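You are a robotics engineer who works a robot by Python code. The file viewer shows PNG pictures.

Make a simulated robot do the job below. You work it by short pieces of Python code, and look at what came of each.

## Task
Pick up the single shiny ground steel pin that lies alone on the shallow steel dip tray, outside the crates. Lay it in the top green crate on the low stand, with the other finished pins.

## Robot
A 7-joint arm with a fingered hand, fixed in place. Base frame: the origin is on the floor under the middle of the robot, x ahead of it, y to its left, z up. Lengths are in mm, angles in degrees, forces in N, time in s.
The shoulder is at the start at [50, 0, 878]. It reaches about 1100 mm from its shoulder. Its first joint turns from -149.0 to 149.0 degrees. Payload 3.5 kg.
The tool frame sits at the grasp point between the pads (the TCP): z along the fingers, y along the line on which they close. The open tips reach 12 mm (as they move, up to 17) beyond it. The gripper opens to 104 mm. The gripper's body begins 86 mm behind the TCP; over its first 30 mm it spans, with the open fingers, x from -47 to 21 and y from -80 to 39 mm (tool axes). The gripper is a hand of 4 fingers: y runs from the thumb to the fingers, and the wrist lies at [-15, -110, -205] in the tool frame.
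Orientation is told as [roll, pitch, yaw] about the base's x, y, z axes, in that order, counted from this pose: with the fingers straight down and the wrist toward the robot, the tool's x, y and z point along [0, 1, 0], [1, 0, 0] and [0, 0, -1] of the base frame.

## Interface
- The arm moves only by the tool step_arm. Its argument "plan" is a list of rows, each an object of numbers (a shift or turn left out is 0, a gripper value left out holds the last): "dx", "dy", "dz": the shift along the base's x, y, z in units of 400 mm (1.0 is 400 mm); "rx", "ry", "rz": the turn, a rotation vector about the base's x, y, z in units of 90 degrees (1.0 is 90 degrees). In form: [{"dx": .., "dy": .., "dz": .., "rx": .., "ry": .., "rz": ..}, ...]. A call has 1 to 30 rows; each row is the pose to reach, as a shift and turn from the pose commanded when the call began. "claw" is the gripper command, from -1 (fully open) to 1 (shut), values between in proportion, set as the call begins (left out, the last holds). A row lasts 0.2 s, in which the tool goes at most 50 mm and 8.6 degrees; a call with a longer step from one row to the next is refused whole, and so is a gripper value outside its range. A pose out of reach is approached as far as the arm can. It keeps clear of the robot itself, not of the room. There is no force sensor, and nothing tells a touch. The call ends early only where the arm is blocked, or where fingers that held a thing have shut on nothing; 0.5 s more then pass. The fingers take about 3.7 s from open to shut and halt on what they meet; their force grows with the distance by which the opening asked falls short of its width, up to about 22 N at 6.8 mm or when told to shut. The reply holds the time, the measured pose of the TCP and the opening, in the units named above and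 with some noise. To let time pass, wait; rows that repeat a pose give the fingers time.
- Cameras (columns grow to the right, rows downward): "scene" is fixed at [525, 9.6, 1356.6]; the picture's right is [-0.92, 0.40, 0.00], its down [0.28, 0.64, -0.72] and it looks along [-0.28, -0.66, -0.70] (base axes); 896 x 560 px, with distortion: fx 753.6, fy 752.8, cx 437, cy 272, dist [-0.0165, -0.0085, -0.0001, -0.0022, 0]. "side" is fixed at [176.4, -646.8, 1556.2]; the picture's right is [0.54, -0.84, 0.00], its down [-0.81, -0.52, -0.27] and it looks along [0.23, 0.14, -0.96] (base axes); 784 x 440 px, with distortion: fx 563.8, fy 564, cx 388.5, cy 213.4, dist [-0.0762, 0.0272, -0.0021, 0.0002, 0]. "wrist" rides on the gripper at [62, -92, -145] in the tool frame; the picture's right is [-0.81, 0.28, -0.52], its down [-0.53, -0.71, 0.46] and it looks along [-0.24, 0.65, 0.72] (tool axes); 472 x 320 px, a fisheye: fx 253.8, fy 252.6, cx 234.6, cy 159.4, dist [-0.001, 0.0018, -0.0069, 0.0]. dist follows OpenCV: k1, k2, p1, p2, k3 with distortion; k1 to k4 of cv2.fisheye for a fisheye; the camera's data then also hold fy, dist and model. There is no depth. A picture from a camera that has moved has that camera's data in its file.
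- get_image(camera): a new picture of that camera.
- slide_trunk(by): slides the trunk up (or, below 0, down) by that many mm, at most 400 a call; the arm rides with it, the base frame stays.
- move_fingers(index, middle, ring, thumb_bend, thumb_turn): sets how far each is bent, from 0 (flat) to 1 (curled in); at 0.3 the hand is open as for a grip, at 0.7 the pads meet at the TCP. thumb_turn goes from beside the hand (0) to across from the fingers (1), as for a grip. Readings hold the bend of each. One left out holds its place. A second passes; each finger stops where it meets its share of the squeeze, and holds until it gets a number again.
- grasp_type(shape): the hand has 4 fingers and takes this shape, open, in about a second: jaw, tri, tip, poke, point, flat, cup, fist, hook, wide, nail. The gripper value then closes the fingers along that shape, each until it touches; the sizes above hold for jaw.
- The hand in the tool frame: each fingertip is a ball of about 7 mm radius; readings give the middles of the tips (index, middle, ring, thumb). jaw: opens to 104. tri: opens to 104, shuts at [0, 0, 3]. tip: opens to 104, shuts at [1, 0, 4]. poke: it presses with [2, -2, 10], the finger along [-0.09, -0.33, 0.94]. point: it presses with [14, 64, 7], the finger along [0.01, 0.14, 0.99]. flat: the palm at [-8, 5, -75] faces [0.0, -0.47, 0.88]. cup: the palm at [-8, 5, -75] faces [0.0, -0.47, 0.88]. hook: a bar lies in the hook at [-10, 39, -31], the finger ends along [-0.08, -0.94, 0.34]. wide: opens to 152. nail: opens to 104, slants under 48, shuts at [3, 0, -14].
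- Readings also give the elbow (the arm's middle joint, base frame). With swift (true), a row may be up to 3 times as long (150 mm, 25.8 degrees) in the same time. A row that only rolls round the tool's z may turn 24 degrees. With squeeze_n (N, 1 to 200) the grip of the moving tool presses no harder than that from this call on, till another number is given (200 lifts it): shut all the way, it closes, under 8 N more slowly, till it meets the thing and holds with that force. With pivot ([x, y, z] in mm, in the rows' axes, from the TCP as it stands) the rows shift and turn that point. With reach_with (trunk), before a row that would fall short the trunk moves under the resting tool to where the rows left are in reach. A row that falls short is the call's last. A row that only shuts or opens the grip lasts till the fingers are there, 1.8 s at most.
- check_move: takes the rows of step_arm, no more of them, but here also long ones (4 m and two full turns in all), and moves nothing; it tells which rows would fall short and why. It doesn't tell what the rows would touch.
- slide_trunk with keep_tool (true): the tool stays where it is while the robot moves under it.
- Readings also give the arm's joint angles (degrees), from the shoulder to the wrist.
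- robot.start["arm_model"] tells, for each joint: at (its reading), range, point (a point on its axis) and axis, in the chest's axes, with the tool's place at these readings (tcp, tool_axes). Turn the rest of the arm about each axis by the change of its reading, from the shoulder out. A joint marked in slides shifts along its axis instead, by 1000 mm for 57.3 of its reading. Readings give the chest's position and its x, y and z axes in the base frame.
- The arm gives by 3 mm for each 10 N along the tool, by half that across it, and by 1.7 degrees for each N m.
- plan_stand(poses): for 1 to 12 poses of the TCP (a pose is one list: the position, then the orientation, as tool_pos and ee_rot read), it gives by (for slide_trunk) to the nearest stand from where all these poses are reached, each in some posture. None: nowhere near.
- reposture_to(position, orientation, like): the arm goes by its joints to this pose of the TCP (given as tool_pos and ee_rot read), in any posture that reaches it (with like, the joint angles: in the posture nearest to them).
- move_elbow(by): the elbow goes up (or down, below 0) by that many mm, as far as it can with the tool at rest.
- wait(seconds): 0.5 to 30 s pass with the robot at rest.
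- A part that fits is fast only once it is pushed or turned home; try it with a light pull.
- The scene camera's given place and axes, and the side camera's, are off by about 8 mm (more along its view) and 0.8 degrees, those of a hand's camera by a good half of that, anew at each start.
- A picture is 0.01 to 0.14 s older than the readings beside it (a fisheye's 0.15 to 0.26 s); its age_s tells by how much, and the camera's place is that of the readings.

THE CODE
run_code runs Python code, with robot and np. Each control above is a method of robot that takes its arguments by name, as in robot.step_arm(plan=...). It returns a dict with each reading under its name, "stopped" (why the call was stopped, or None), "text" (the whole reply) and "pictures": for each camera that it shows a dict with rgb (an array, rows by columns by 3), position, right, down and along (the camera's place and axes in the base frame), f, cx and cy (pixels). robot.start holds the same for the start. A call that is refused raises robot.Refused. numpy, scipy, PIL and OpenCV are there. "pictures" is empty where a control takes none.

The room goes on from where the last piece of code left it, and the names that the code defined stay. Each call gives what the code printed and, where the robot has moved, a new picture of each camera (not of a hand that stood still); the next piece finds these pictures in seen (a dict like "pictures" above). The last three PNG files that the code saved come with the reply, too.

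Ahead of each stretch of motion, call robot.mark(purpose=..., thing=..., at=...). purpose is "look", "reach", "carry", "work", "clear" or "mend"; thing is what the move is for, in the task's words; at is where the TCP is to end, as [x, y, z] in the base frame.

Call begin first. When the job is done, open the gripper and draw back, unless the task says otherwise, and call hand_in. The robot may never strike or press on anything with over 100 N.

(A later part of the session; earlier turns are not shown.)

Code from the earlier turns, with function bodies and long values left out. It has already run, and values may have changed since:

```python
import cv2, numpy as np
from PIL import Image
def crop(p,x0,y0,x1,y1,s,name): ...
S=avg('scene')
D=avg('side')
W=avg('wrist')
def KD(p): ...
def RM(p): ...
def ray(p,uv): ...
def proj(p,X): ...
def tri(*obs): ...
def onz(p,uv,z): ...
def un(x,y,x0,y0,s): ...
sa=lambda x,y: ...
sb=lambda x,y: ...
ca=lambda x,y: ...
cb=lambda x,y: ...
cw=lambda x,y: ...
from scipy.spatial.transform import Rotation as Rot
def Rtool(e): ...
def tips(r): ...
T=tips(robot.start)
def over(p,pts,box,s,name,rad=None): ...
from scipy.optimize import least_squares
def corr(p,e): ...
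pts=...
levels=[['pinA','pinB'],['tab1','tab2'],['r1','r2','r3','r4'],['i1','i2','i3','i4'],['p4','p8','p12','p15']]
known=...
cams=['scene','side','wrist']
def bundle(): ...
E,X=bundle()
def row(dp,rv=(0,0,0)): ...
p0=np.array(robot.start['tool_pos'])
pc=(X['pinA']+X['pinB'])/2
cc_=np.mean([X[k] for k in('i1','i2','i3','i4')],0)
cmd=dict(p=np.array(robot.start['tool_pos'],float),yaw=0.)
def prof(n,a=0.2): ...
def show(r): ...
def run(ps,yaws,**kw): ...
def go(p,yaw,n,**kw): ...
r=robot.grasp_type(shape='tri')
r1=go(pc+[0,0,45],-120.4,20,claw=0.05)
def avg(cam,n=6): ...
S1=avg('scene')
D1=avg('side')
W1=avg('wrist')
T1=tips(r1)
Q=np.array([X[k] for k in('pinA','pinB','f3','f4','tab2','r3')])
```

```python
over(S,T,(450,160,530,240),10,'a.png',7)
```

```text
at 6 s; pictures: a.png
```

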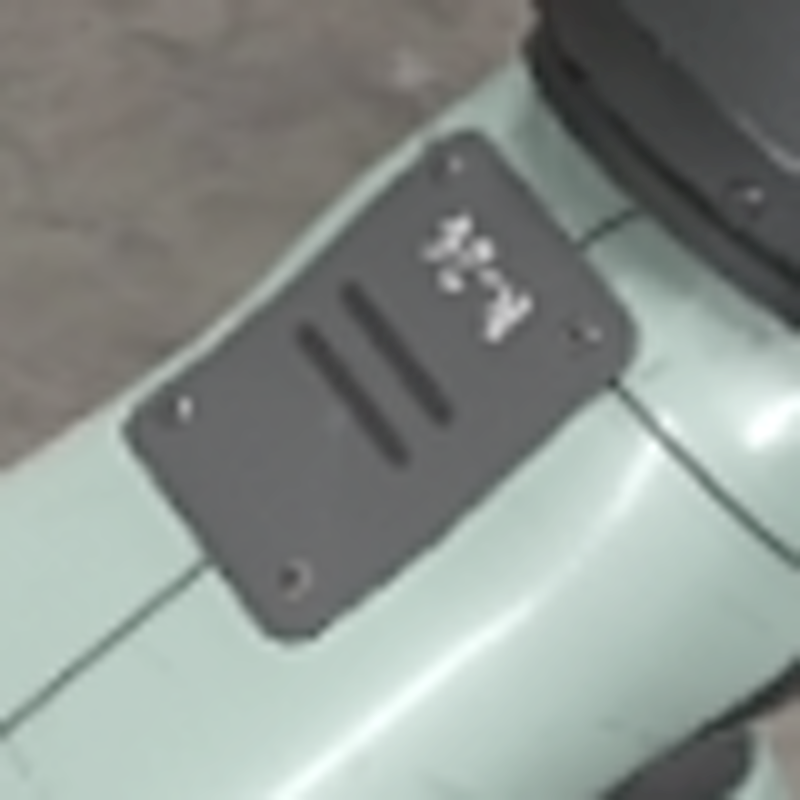

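```python
w1=lambda x,y:(W1,un(x,y,0,60,4))
pts['pinA'].append(w1(508,459));pts['pinB'].append(w1(1099,778));pts['f3'].append(w1(464,126))
known+=[(*w1(916,424),T1[0],1.5),(*w1(985,470),T1[1],1.5),(*w1(848,730),T1[3],2.5),(S1,un(622,570,370,280,7),T1[3],2.)]
P0=(np.array(robot.start['tool_pos']),Rtool(robot.start['ee_rot']));P1=(np.array(r1['tool_pos']),Rtool(r1['ee_rot']))
tp=[]
for a,b,c in [((292,580),(148,345),(436,353)),((178,410),(298,446),(299,419)),((450,168),(167,553),(213,257)),((584,333),(3,455),(361,190))]:
    tp.append([(S,un(*a,450,160,10),P0),(D,un(*b,270,130,9),P0),(D1,un(*c,300,230,9),P1)])
def bundle():
    names=list(pts);X0=np.array([tri(*pts[n])[0] for n in names]);N=len(names)
    Y0=np.array([P0[1].T@(tri(t[0][:2],t[1][:2])[0]-P0[0]) for t in tp])
    def res(x):
        E={c:x[6*i:6*i+6] for i,c in enumerate(cams)};A=x[18:].reshape(-1,3);X=dict(zip(names,A[:N]));r=[]
        for c in cams:
            k=.55 if c=='wrist' else 1
            r+=list(E[c]/(np.array([4.5,4.5,8,.5,.5,.5])*k))
        C={}
        def cc(p):
            if id(p) not in C: C[id(p)]=corr(p,E[p['name']])
            return C[id(p)]
        for n in names:
            for p,uv in pts[n]: r+=list((proj(cc(p),X[n])[0]-uv)/(1.0 if p['name']=='wrist' else .6))
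        for L in levels:
            z=np.array([X[n][2] for n in L]);r+=list((z-z.mean())/.5)
        for p,uv,Y,s in known: r+=list((proj(cc(p),Y)[0]-uv)/s)
        for t,Y in zip(tp,A[N:]):
            for p,uv,Pz in t: r+=list((proj(cc(p),Pz[0]+Pz[1]@Y)[0]-uv)/.7)
        return np.array(r)
    o=least_squares(res,np.r_[np.zeros(18),X0.ravel(),Y0.ravel()],x_scale='jac',loss='soft_l1',f_scale=2)
    sd=np.sqrt(np.diag(np.linalg.inv(o.jac.T@o.jac)))
    E={c:o.x[6*i:6*i+6] for i,c in enumerate(cams)};A=o.x[18:].reshape(-1,3);X=dict(zip(names,A[:N]))
    print('cost',o.cost,len(o.fun)-len(o.x))
    for c in cams: print(c,E[c].round(2))
    for n,s in zip(names,sd[18:].reshape(-1,3)): print(n,X[n].round(1),s.round(1),[(proj(corr(p,E[p['name']]),X[n])[0]-uv).round(1).tolist() for p,uv in pts[n]])
    print([(p['name'],(proj(corr(p,E[p['name']]),Y)[0]-uv).round(1).tolist()) for p,uv,Y,s in known])
    for t,Y in zip(tp,A[N:]): print(Y.round(1),[(proj(corr(p,E[p['name']]),Pz[0]+Pz[1]@Y)[0]-uv).round(1).tolist() for p,uv,Pz in t])
    return E,X,A[N:]
E,X,Ysc=bundle()
pc=(X['pinA']+X['pinB'])/2;d=X['pinA']-X['pinB'];print(pc,np.degrees(np.arctan2(d[1],d[0])),np.linalg.norm(d))
```

```text
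cost 23.80151470405263 80
scene [-3.31 -1.2  18.23  0.55 -0.59  0.39]
side [ 0.17 -1.18  7.31  0.38  0.55  0.17]
wrist [ 2.47  4.61  1.57 -0.07 -0.19  0.01]
pinA [ 321.  -557.5  616.3] [0.8 1.  1.8] [[0.8, -0.1], [0.1, -0.7], [0.5, -1.6], [0.2, -0.6]]
pinB [ 192.5 -483.1  616.7] [1.  0.8 1.8] [[-0.0, 0.1], [0.1, 0.8], [-0.9, 0.8]]
tab1 [ 233.1 -373.9  573.9] [1.  1.  2.2] [[0.1, -0.3], [0.0, -0.2], [-0.2, -0.4]]
tab2 [ 113.1 -555.5  574.1] [1.5 1.3 2.2] [[-0.2, 0.3], [-0.1, 0.4]]
r1 [ 687.7 -673.4  774.9] [2.8 2.4 1.6] [[-0.0, 0.2], [0.1, 0.2]]
r2 [ 580.4 -836.6  774.7] [2.5 2.8 1.6] [[-0.1, -0.2], [-0.2, 0.0]]
r3 [ 333.1 -673.8  774.8] [1.1 1.6 1.5] [[-0.0, 0.1], [0.0, 0.1]]
r4 [ 440.9 -510.1  774.6] [1.3 1.2 1.5] [[-0.4, -0.3], [-0.7, 0.1]]
i1 [ 674.6 -676.4  774.1] [2.7 2.4 1.6] [[-0.0, -0.2], [-0.2, -0.1]]
i2 [ 578.4 -823.8  774.3] [2.4 2.8 1.6] [[-0.0, 0.2], [0.1, 0.2]]
i3 [ 348.5 -671.3  774.4] [1.2 1.6 1.5] [[-0.1, 0.5], [0.1, 0.4]]
i4 [ 444.2 -524.7  774. ] [1.3 1.3 1.5] [[-0.6, -0.6], [-1.3, 0.1]]
f4 [ 440.9 -510.8  577.2] [1.3 1.4 2.5] [[0.4, 0.0], [0.5, -0.2], [-0.2, -0.4]]
f3 [ 333.5 -674.2  579.9] [1.1 1.8 2.4] [[-0.1, -0.0], [-0.3, 0.2], [0.9, 0.3], [-0.5, 0.3]]
p4 [ 535.6 -784.9  689.7] [2.1 2.5 1.8] [[0.2, -0.2], [0.1, -0.4]]
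p8 [ 488.  -752.5  689.7] [1.9 2.3 1.8] [[0.2, -0.1], [0.1, -0.2]]
p12 [ 438.7 -720.8  689.8] [1.6 2.  1.8] [[0.0, 0.0], [0.0, -0.0]]
p15 [ 402.8 -697.   689.9] [1.4 1.8 1.8] [[-0.0, 0.3], [0.1, 0.3]]
[('scene', [0.8, 1.4]), ('scene', [0.4, -0.5]), ('scene', [0.4, 1.0]), ('side', [0.1, 0.1]), ('wrist', [-0.6, -0.6]), ('wrist', [0.3, -1.6]), ('wrist', [0.0, 1.4]), ('wrist', [1.1, 1.3]), ('wrist', [1.7, 2.1]), ('scene', [-0.1, -1.0])]
[  -1.8   -0.5 -116.5] [[0.2, -0.0], [0.4, -0.1], [0.2, -0.1]]
[ -25.6   -1.1 -116.3] [[0.1, 0.1], [0.2, -0.2], [-0.1, -0.3]]
[ -25.9  -25.4 -134.7] [[-0.2, -0.1], [-0.2, 0.3], [0.2, -0.0]]
[  -1.5  -25.6 -135. ] [[-0.1, 0.1], [0.2, -0.2], [-0.1, -0.5]]
[ 256.71128329 -520.32761384  616.49760536] -30.07378182360509 148.48943166689043
at 6 s; pictures: none, as the robot has not moved
```

```python
robot.mark(purpose='reach',thing='the single steel pin on the dip tray',at=[256.3,-520.6,616])
r2=go([256.1,-520.5,616],-120.2,4)
S2=avg('scene');D2=avg('side');W2=avg('wrist');T2=tips(r2)
Q=np.array([X[k] for k in('pinA','pinB','f3','f4')]+[pc])
over(corr(W2,E['wrist']),np.r_[T2[[0,1,3]],Q],(0,40,300,300),4,'a.png',7)
over(corr(S2,E['scene']),np.r_[T2[[0,1,3]],Q],(370,300,540,410),7,'b.png',7)
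over(corr(D2,E['side']),np.r_[np.array(r2['tool_pos'])+Ysc@Rtool(r2['ee_rot']).T,Q],(300,230,410,330),9,'c.png')
```

```text
{'stopped': None, 'time_s': 7.2, 'tool_pos': [256.0, -520.1, 616.2], 'ee_rot': [0.1, 0.1, -120.5], 'opening': 47.7, 'bend': [0.51, 0.51, 0.95, 0.51, 1.0], 'fingertips': [[8.5, 31.0, 4.8], [-9.0, 30.6, 3.9], [-25.8, -6.9, -54.8], [-0.2, -33.0, 2.3]], 'joint angles': [59.1, 83.4, 2.6, 2.6, -34.7, -67.8, 70.4], 'elbow': [251.1, -333.4, 836.1], 'chest position': [0.2, -0.3, 878.0]}
at 7 s; pictures: scene, wrist, side, a.png, b.png, c.png
```

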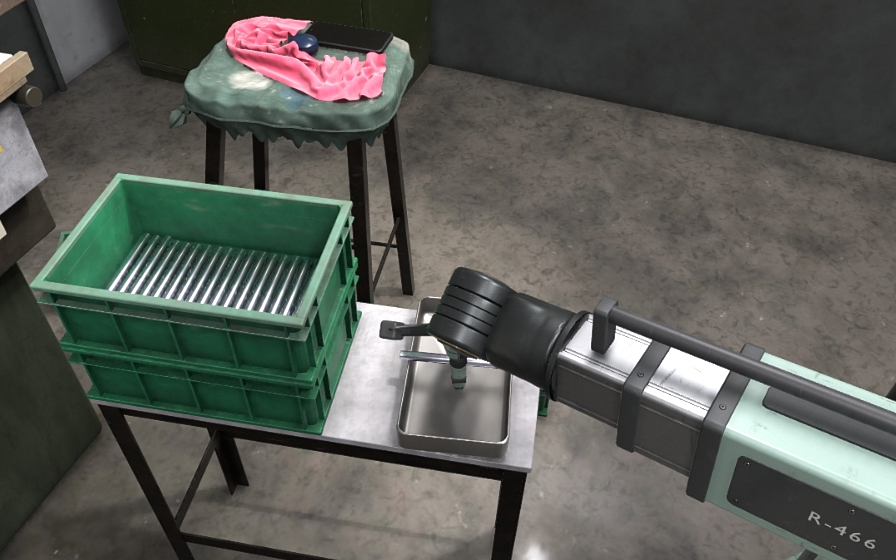

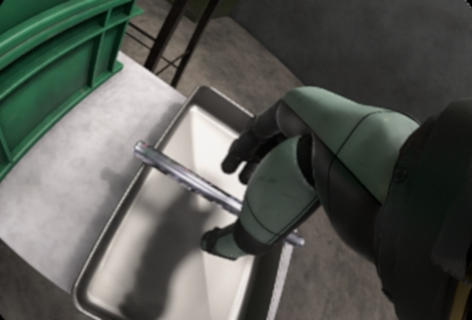

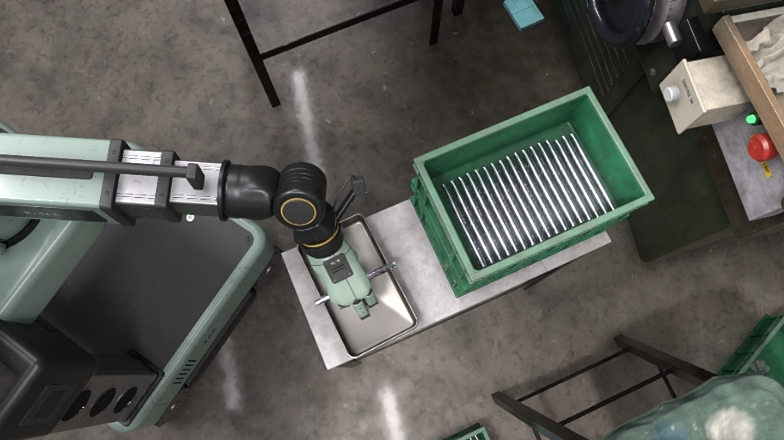

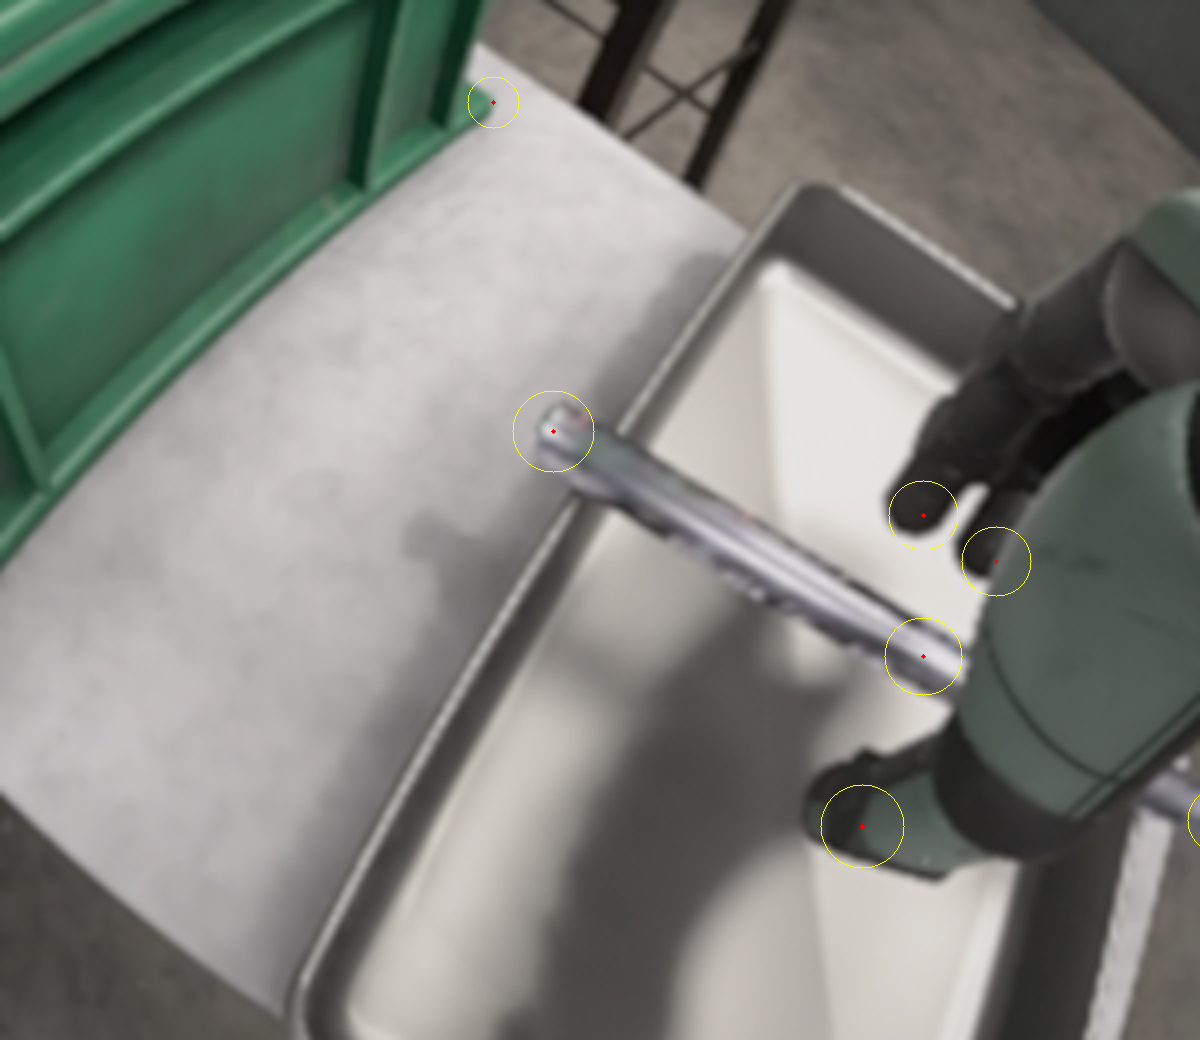

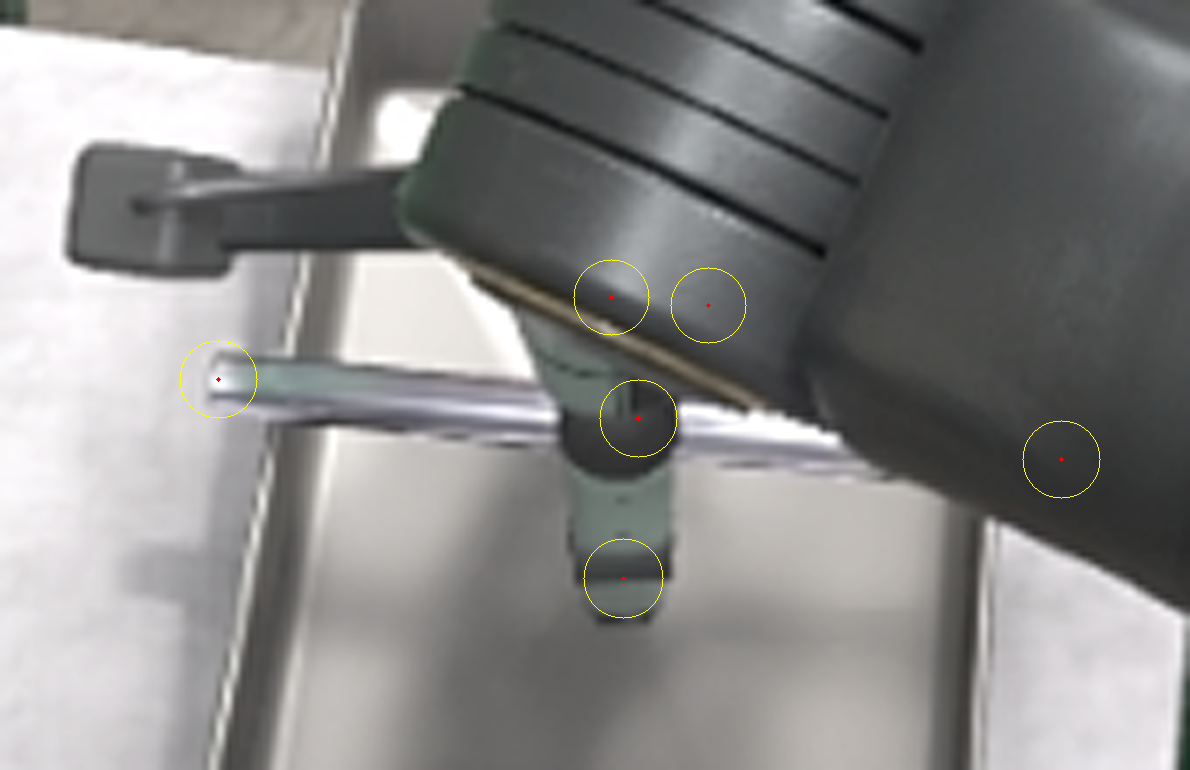

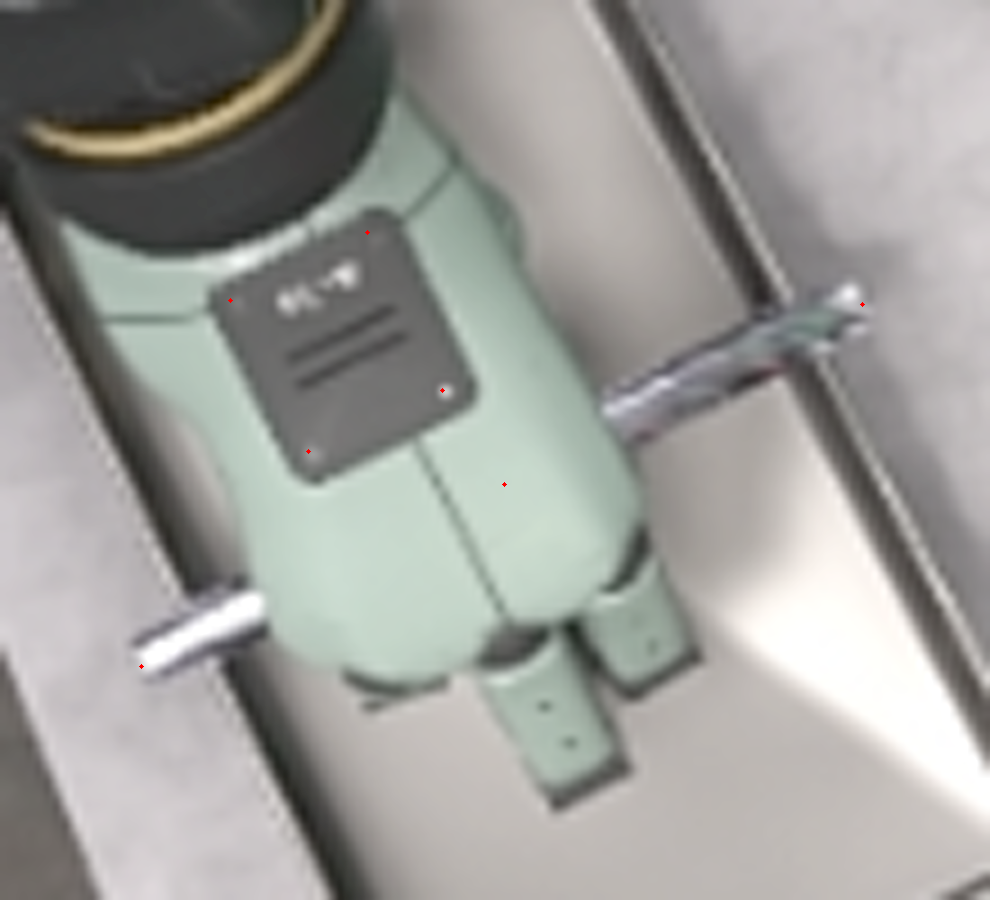

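```python
r3=robot.step_arm(plan=[row((0,0,0))],claw=1,squeeze_n=16);show(r3)
W3=avg('wrist');T3=tips(r3)
over(corr(W3,E['wrist']),np.r_[T3[[0,1,3]],Q],(60,70,340,300),4,'a.png',7)
```

```text
{'stopped': None, 'time_s': 10.7, 'tool_pos': [256.8, -520.0, 616.3], 'ee_rot': [0.0, 0.1, -120.5], 'opening': 2.0, 'bend': [0.68, 0.69, 1.0, 0.68, 1.0], 'fingertips': [[8.8, 6.8, 5.1], [-9.1, 8.9, 4.3], [-24.9, -4.3, -66.3], [0.3, -10.8, 2.7]], 'joint angles': [59.1, 83.5, 2.6, 2.6, -34.7, -67.9, 70.3], 'elbow': [251.1, -333.4, 836.1], 'chest position': [0.2, -0.4, 878.0]}
at 11 s; pictures: scene, wrist, side, a.png
```

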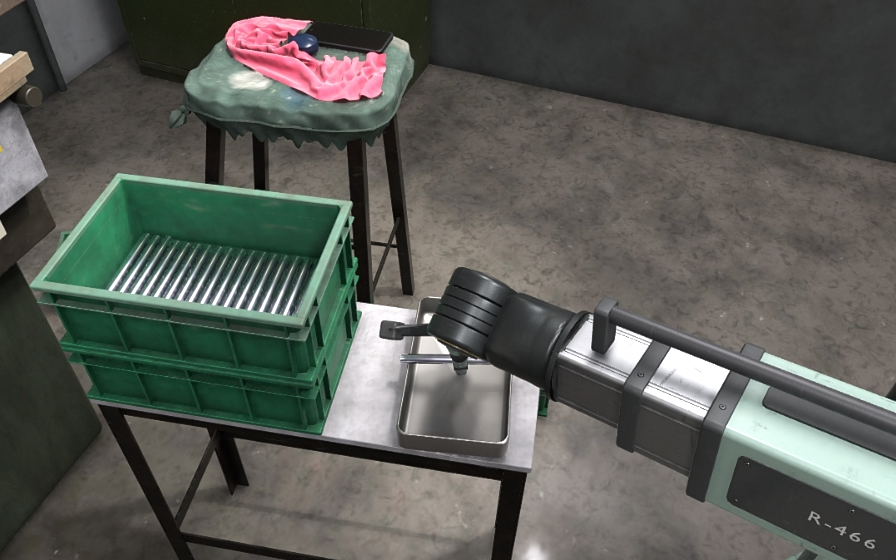

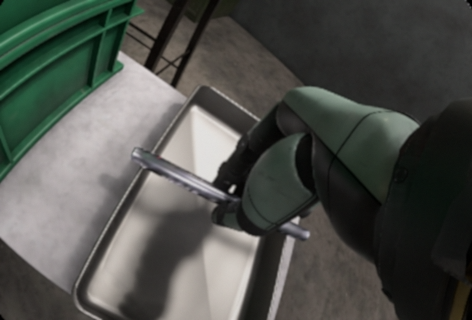

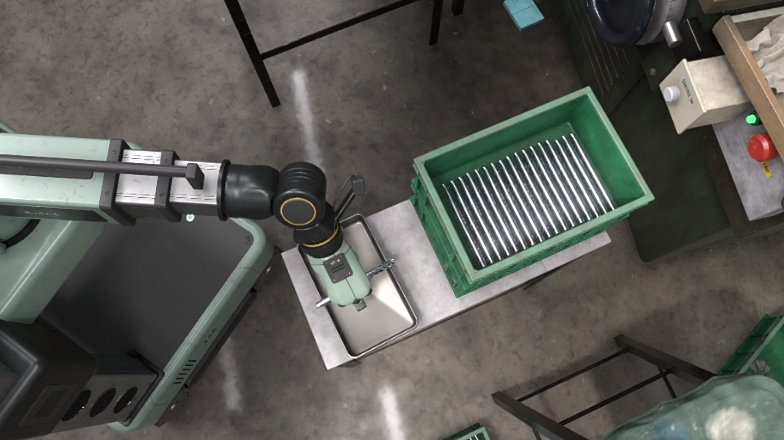

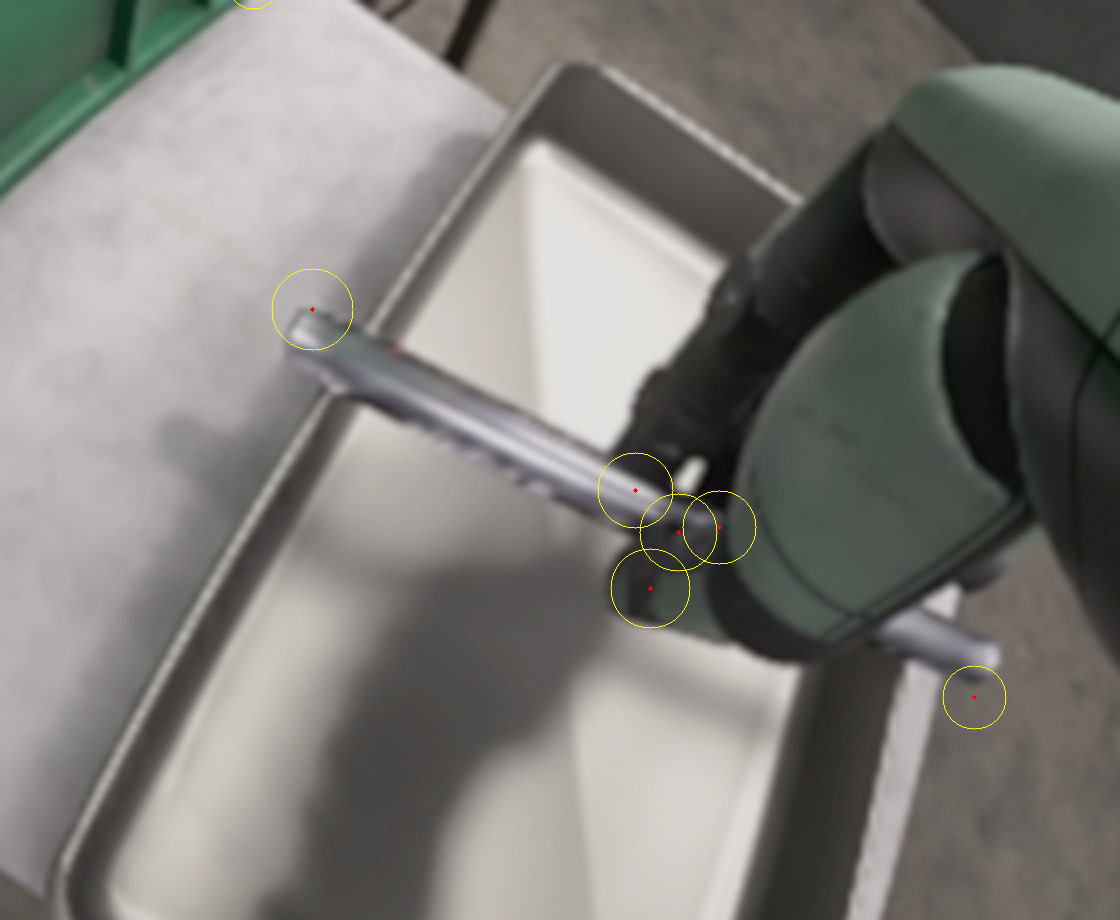

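```python
S3=avg('scene');D3=avg('side')
over(corr(S3,E['scene']),np.r_[T3[[0,1,3]],Q],(370,300,540,410),7,'b.png')
over(corr(D3,E['side']),Q,(300,230,410,330),9,'c.png')
im=cv2.resize(W3['rgb'][150:250,180:290],None,fx=9,fy=9,interpolation=cv2.INTER_CUBIC);Image.fromarray((255*(im/255.)**0.5).astype(np.uint8)).save('a.png')
```

```text
at 11 s; pictures: b.png, c.png, a.png
```

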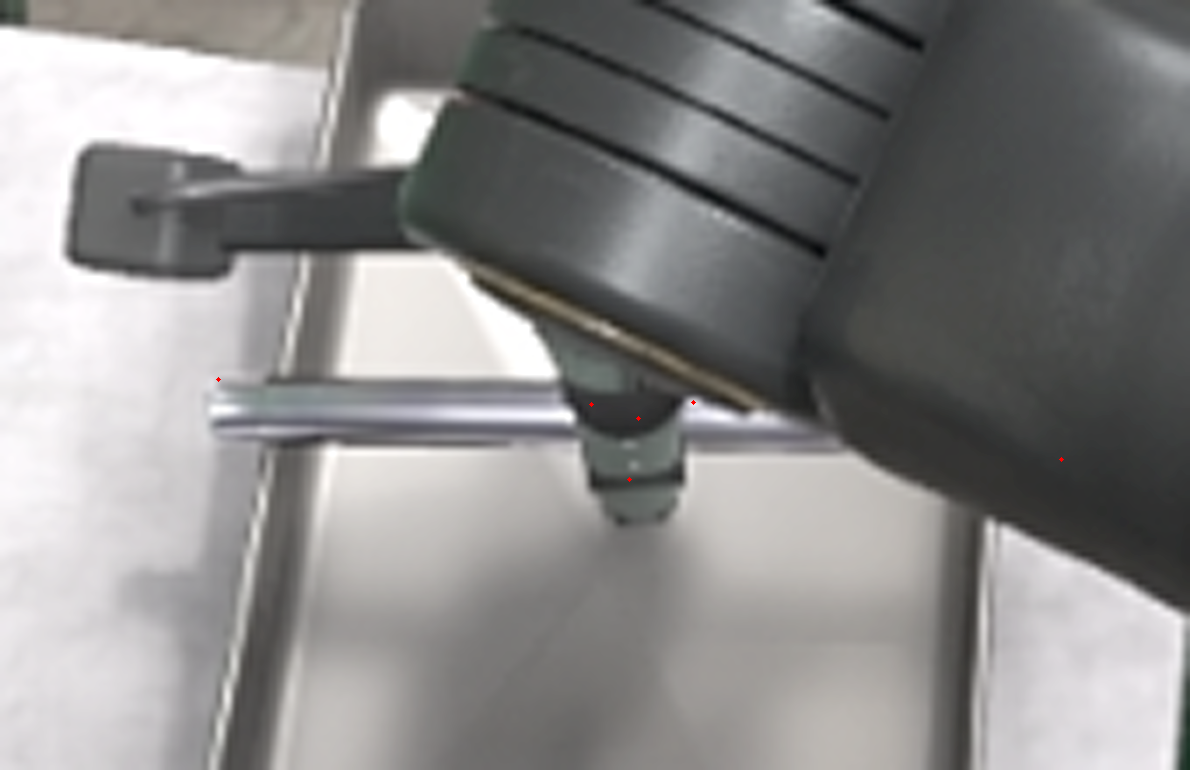

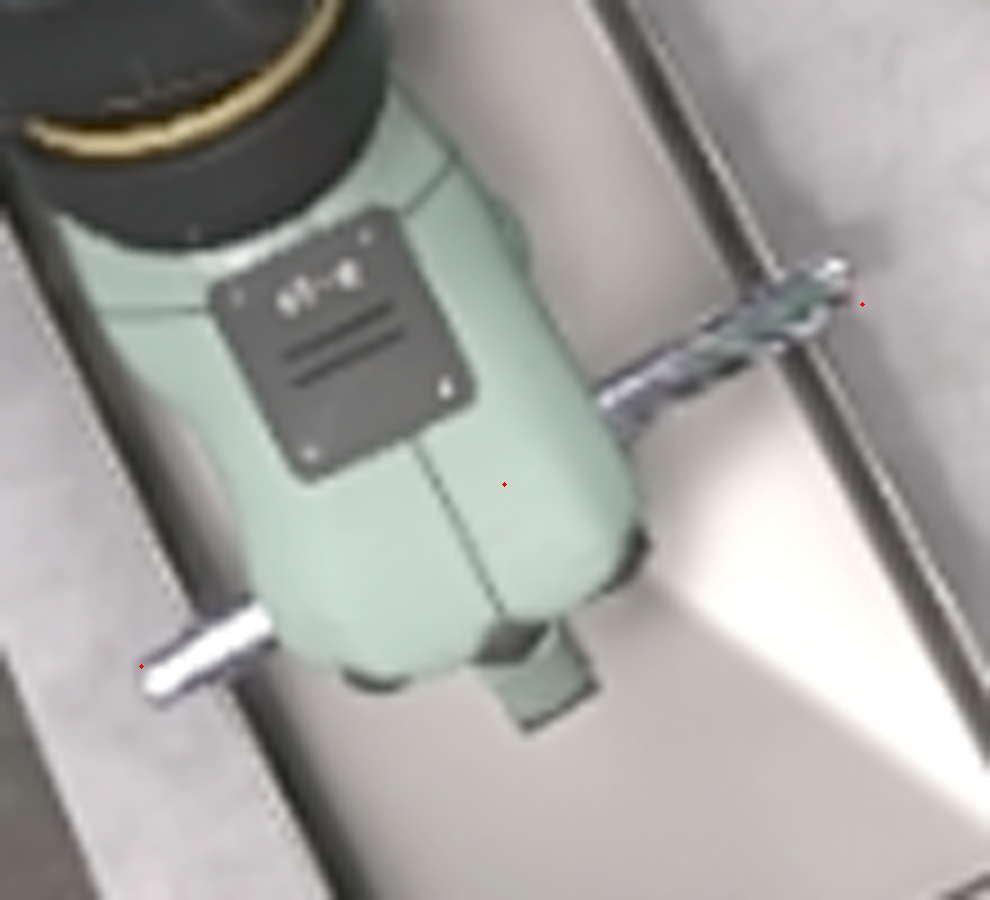

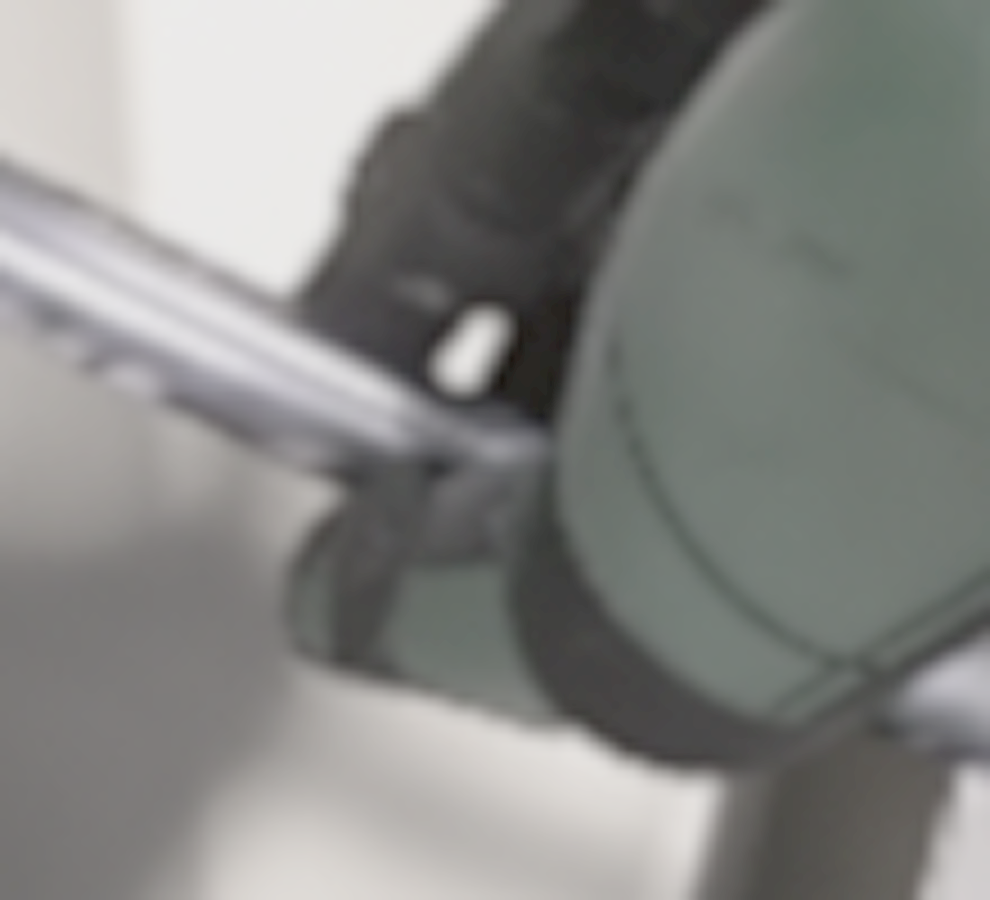

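```python
cS=lambda p:corr(p,E[p['name']])
A3=tri((cS(S3),un(213,410,370,300,7)),(cS(D3),un(850,274,300,230,9)),(cS(W3),un(298,330,60,70,4)))
B3=tri((cS(D3),un(150,692,300,230,9)),(cS(W3),un(992,662,60,70,4)))
print(A3,B3)
Rt=Rtool(r3['ee_rot']);pt=np.array(r3['tool_pos'])
At=Rt.T@(A3[0]-pt);Bt=Rt.T@(B3[0]-pt);print(At,Bt);d=A3[0]-B3[0];print(np.degrees(np.arctan2(d[1],d[0])))
cc_=np.mean([X[k] for k in('i1','i2','i3','i4')],0)
u=(X['r1']-X['r4']+X['r2']-X['r3']);u[2]=0;u/=np.linalg.norm(u);v=np.array([-u[1],u[0],0])
print(cc_,np.degrees(np.arctan2(u[1],u[0])))
for k in('i1','i2','i3','i4','p4','p8','p12','p15'): print(k,((X[k]-cc_)@u).round(1),((X[k]-cc_)@v).round(1))
def ortho(p,z,name,s=3.5,ur=(-160,160),vr=(-110,110)):
    U,V=np.meshgrid(np.arange(ur[0],ur[1],1/s),np.arange(vr[1],vr[0],-1/s))
    Xs=cc_+U[...,None]*u+V[...,None]*v;Xs[...,2]=z
    m=proj(p,Xs.reshape(-1,3)).reshape(*U.shape,2).astype(np.float32)
    im=cv2.remap(p['rgb'],m[...,0],m[...,1],cv2.INTER_CUBIC);im=(255*(im/255.)**0.7).astype(np.uint8)
    for a in range(-150,151,50):
        for b in(-75,0,75): cv2.circle(im,(int((a-ur[0])*s),int((vr[1]-b)*s)),3,(255,0,0),-1)
    Image.fromarray(im).save(name);return im
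ortho(cS(D),688,'a.png');ortho(cS(S),688,'b.png');
```

```text
(array([ 324. , -552.5,  616. ]), [0.8, 0.6, 1.0]) (array([ 189.6, -488.6,  621.5]), [0.7, 0.7])
[74.39647638 -6.10309738  0.31065238] [-73.83818418   7.04233591  -5.21229913]
-25.42858423613199
[ 511.41455278 -674.0429904   774.20230902] -33.42456950493152
i1 137.5 88.0
i2 138.4 -88.1
i3 -137.5 -87.4
i4 -138.4 87.6
p4 81.3 -79.2
p8 23.7 -78.4
p12 -34.9 -79.1
p15 -78.0 -79.0
at 11 s; pictures: a.png, b.png
```

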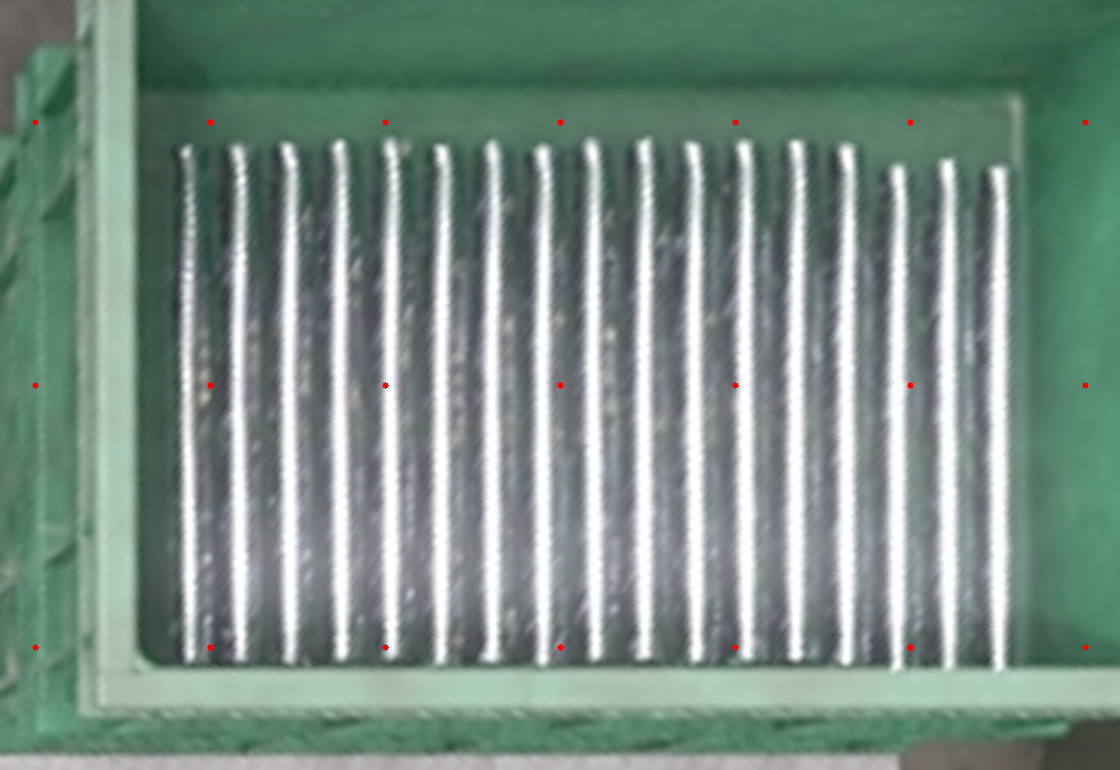

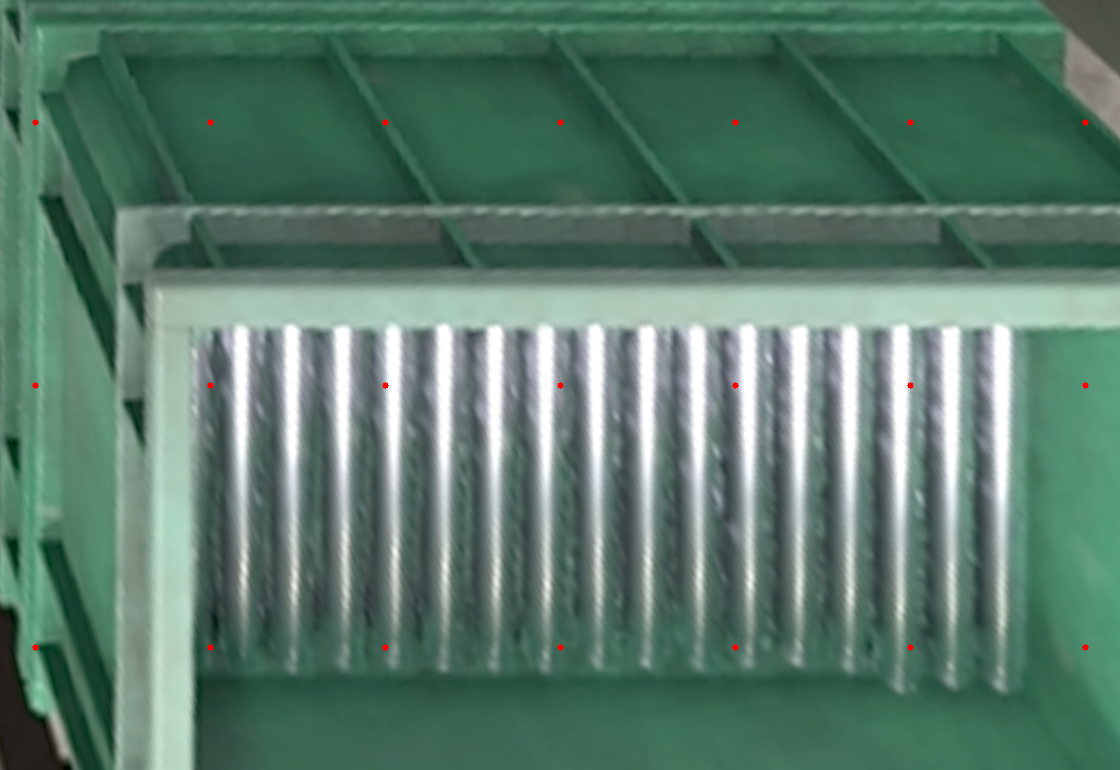

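```python
tgt=cc_+u*(-10.5)+v*(-3);tgt[2]=706
robot.mark(purpose='carry',thing='the steel pin, to the top green crate',at=tgt.round(0).tolist())
r4=go(cmd['p']+[0,0,50],cmd['yaw'],5)
W4=avg('wrist');D4=avg('side');S4=avg('scene')
def pinw(r): return np.array(r['tool_pos'])+np.array([At,Bt])@Rtool(r['ee_rot']).T
over(cS(W4),pinw(r4),(60,70,340,300),4,'a.png')
```

```text
{'stopped': None, 'time_s': 12.4, 'tool_pos': [257.9, -521.3, 668.1], 'ee_rot': [0.1, 0.1, -120.5], 'opening': 2.0, 'bend': [0.69, 0.69, 1.0, 0.68, 1.0], 'fingertips': [[11.6, 5.8, 5.1], [-9.1, 8.9, 4.3], [-24.9, -4.3, -66.3], [0.3, -10.8, 2.7]], 'joint angles': [59.0, 89.4, 2.5, 2.5, -33.5, -72.9, 66.9], 'elbow': [248.3, -330.1, 877.3], 'chest position': [0.2, -0.4, 878.0]}
at 12 s; pictures: scene, wrist, side, a.png
```

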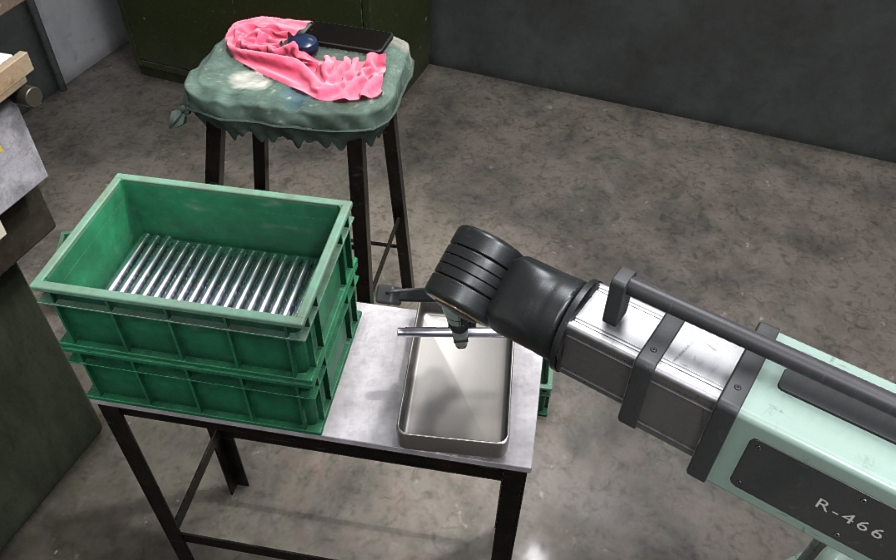

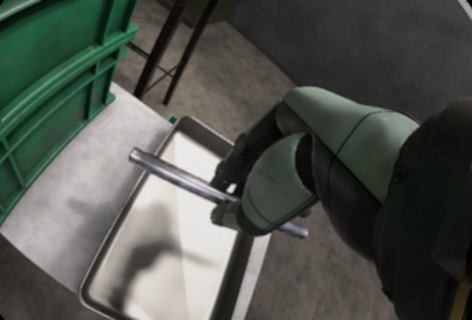

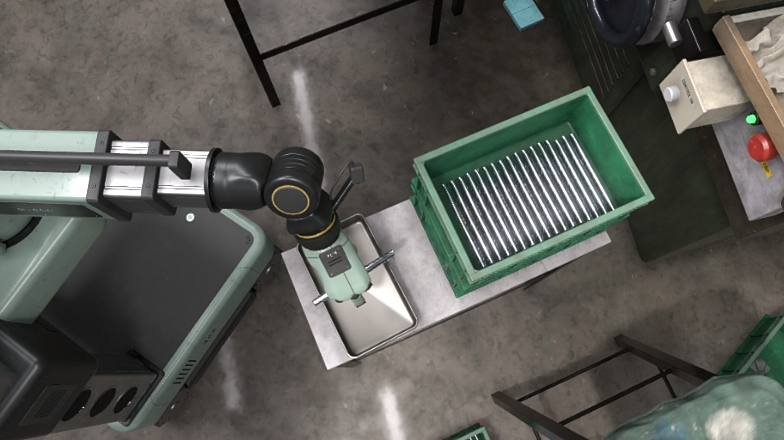

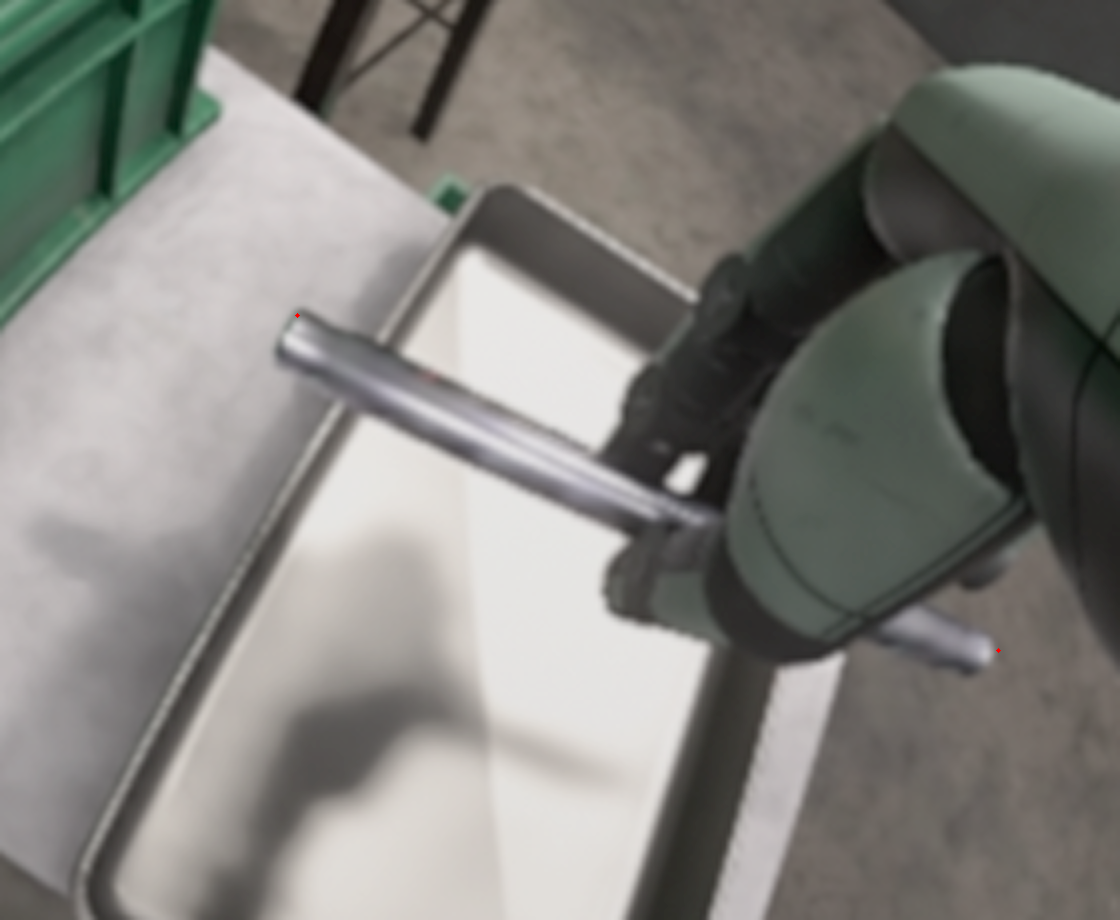

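```python
g=robot.get_image(camera='wrist');print(g.keys());print(g['text'])
W4=avg('wrist');D4=avg('side');S4=avg('scene')
over(cS(W4),pinw(r4),(60,70,340,300),4,'a.png')
over(cS(S4),pinw(r4),(370,280,540,390),7,'b.png')
over(cS(D4),pinw(r4),(300,230,410,330),9,'c.png')
print(W3['position'],W4['position'])
```

```text
dict_keys(['stopped', 'text', 'taken', 'pictures'])
taken
[ 355.6 -473.6  762.9] [ 356.7 -472.3  813.2]
at 12 s; pictures: a.png, b.png, c.png
```

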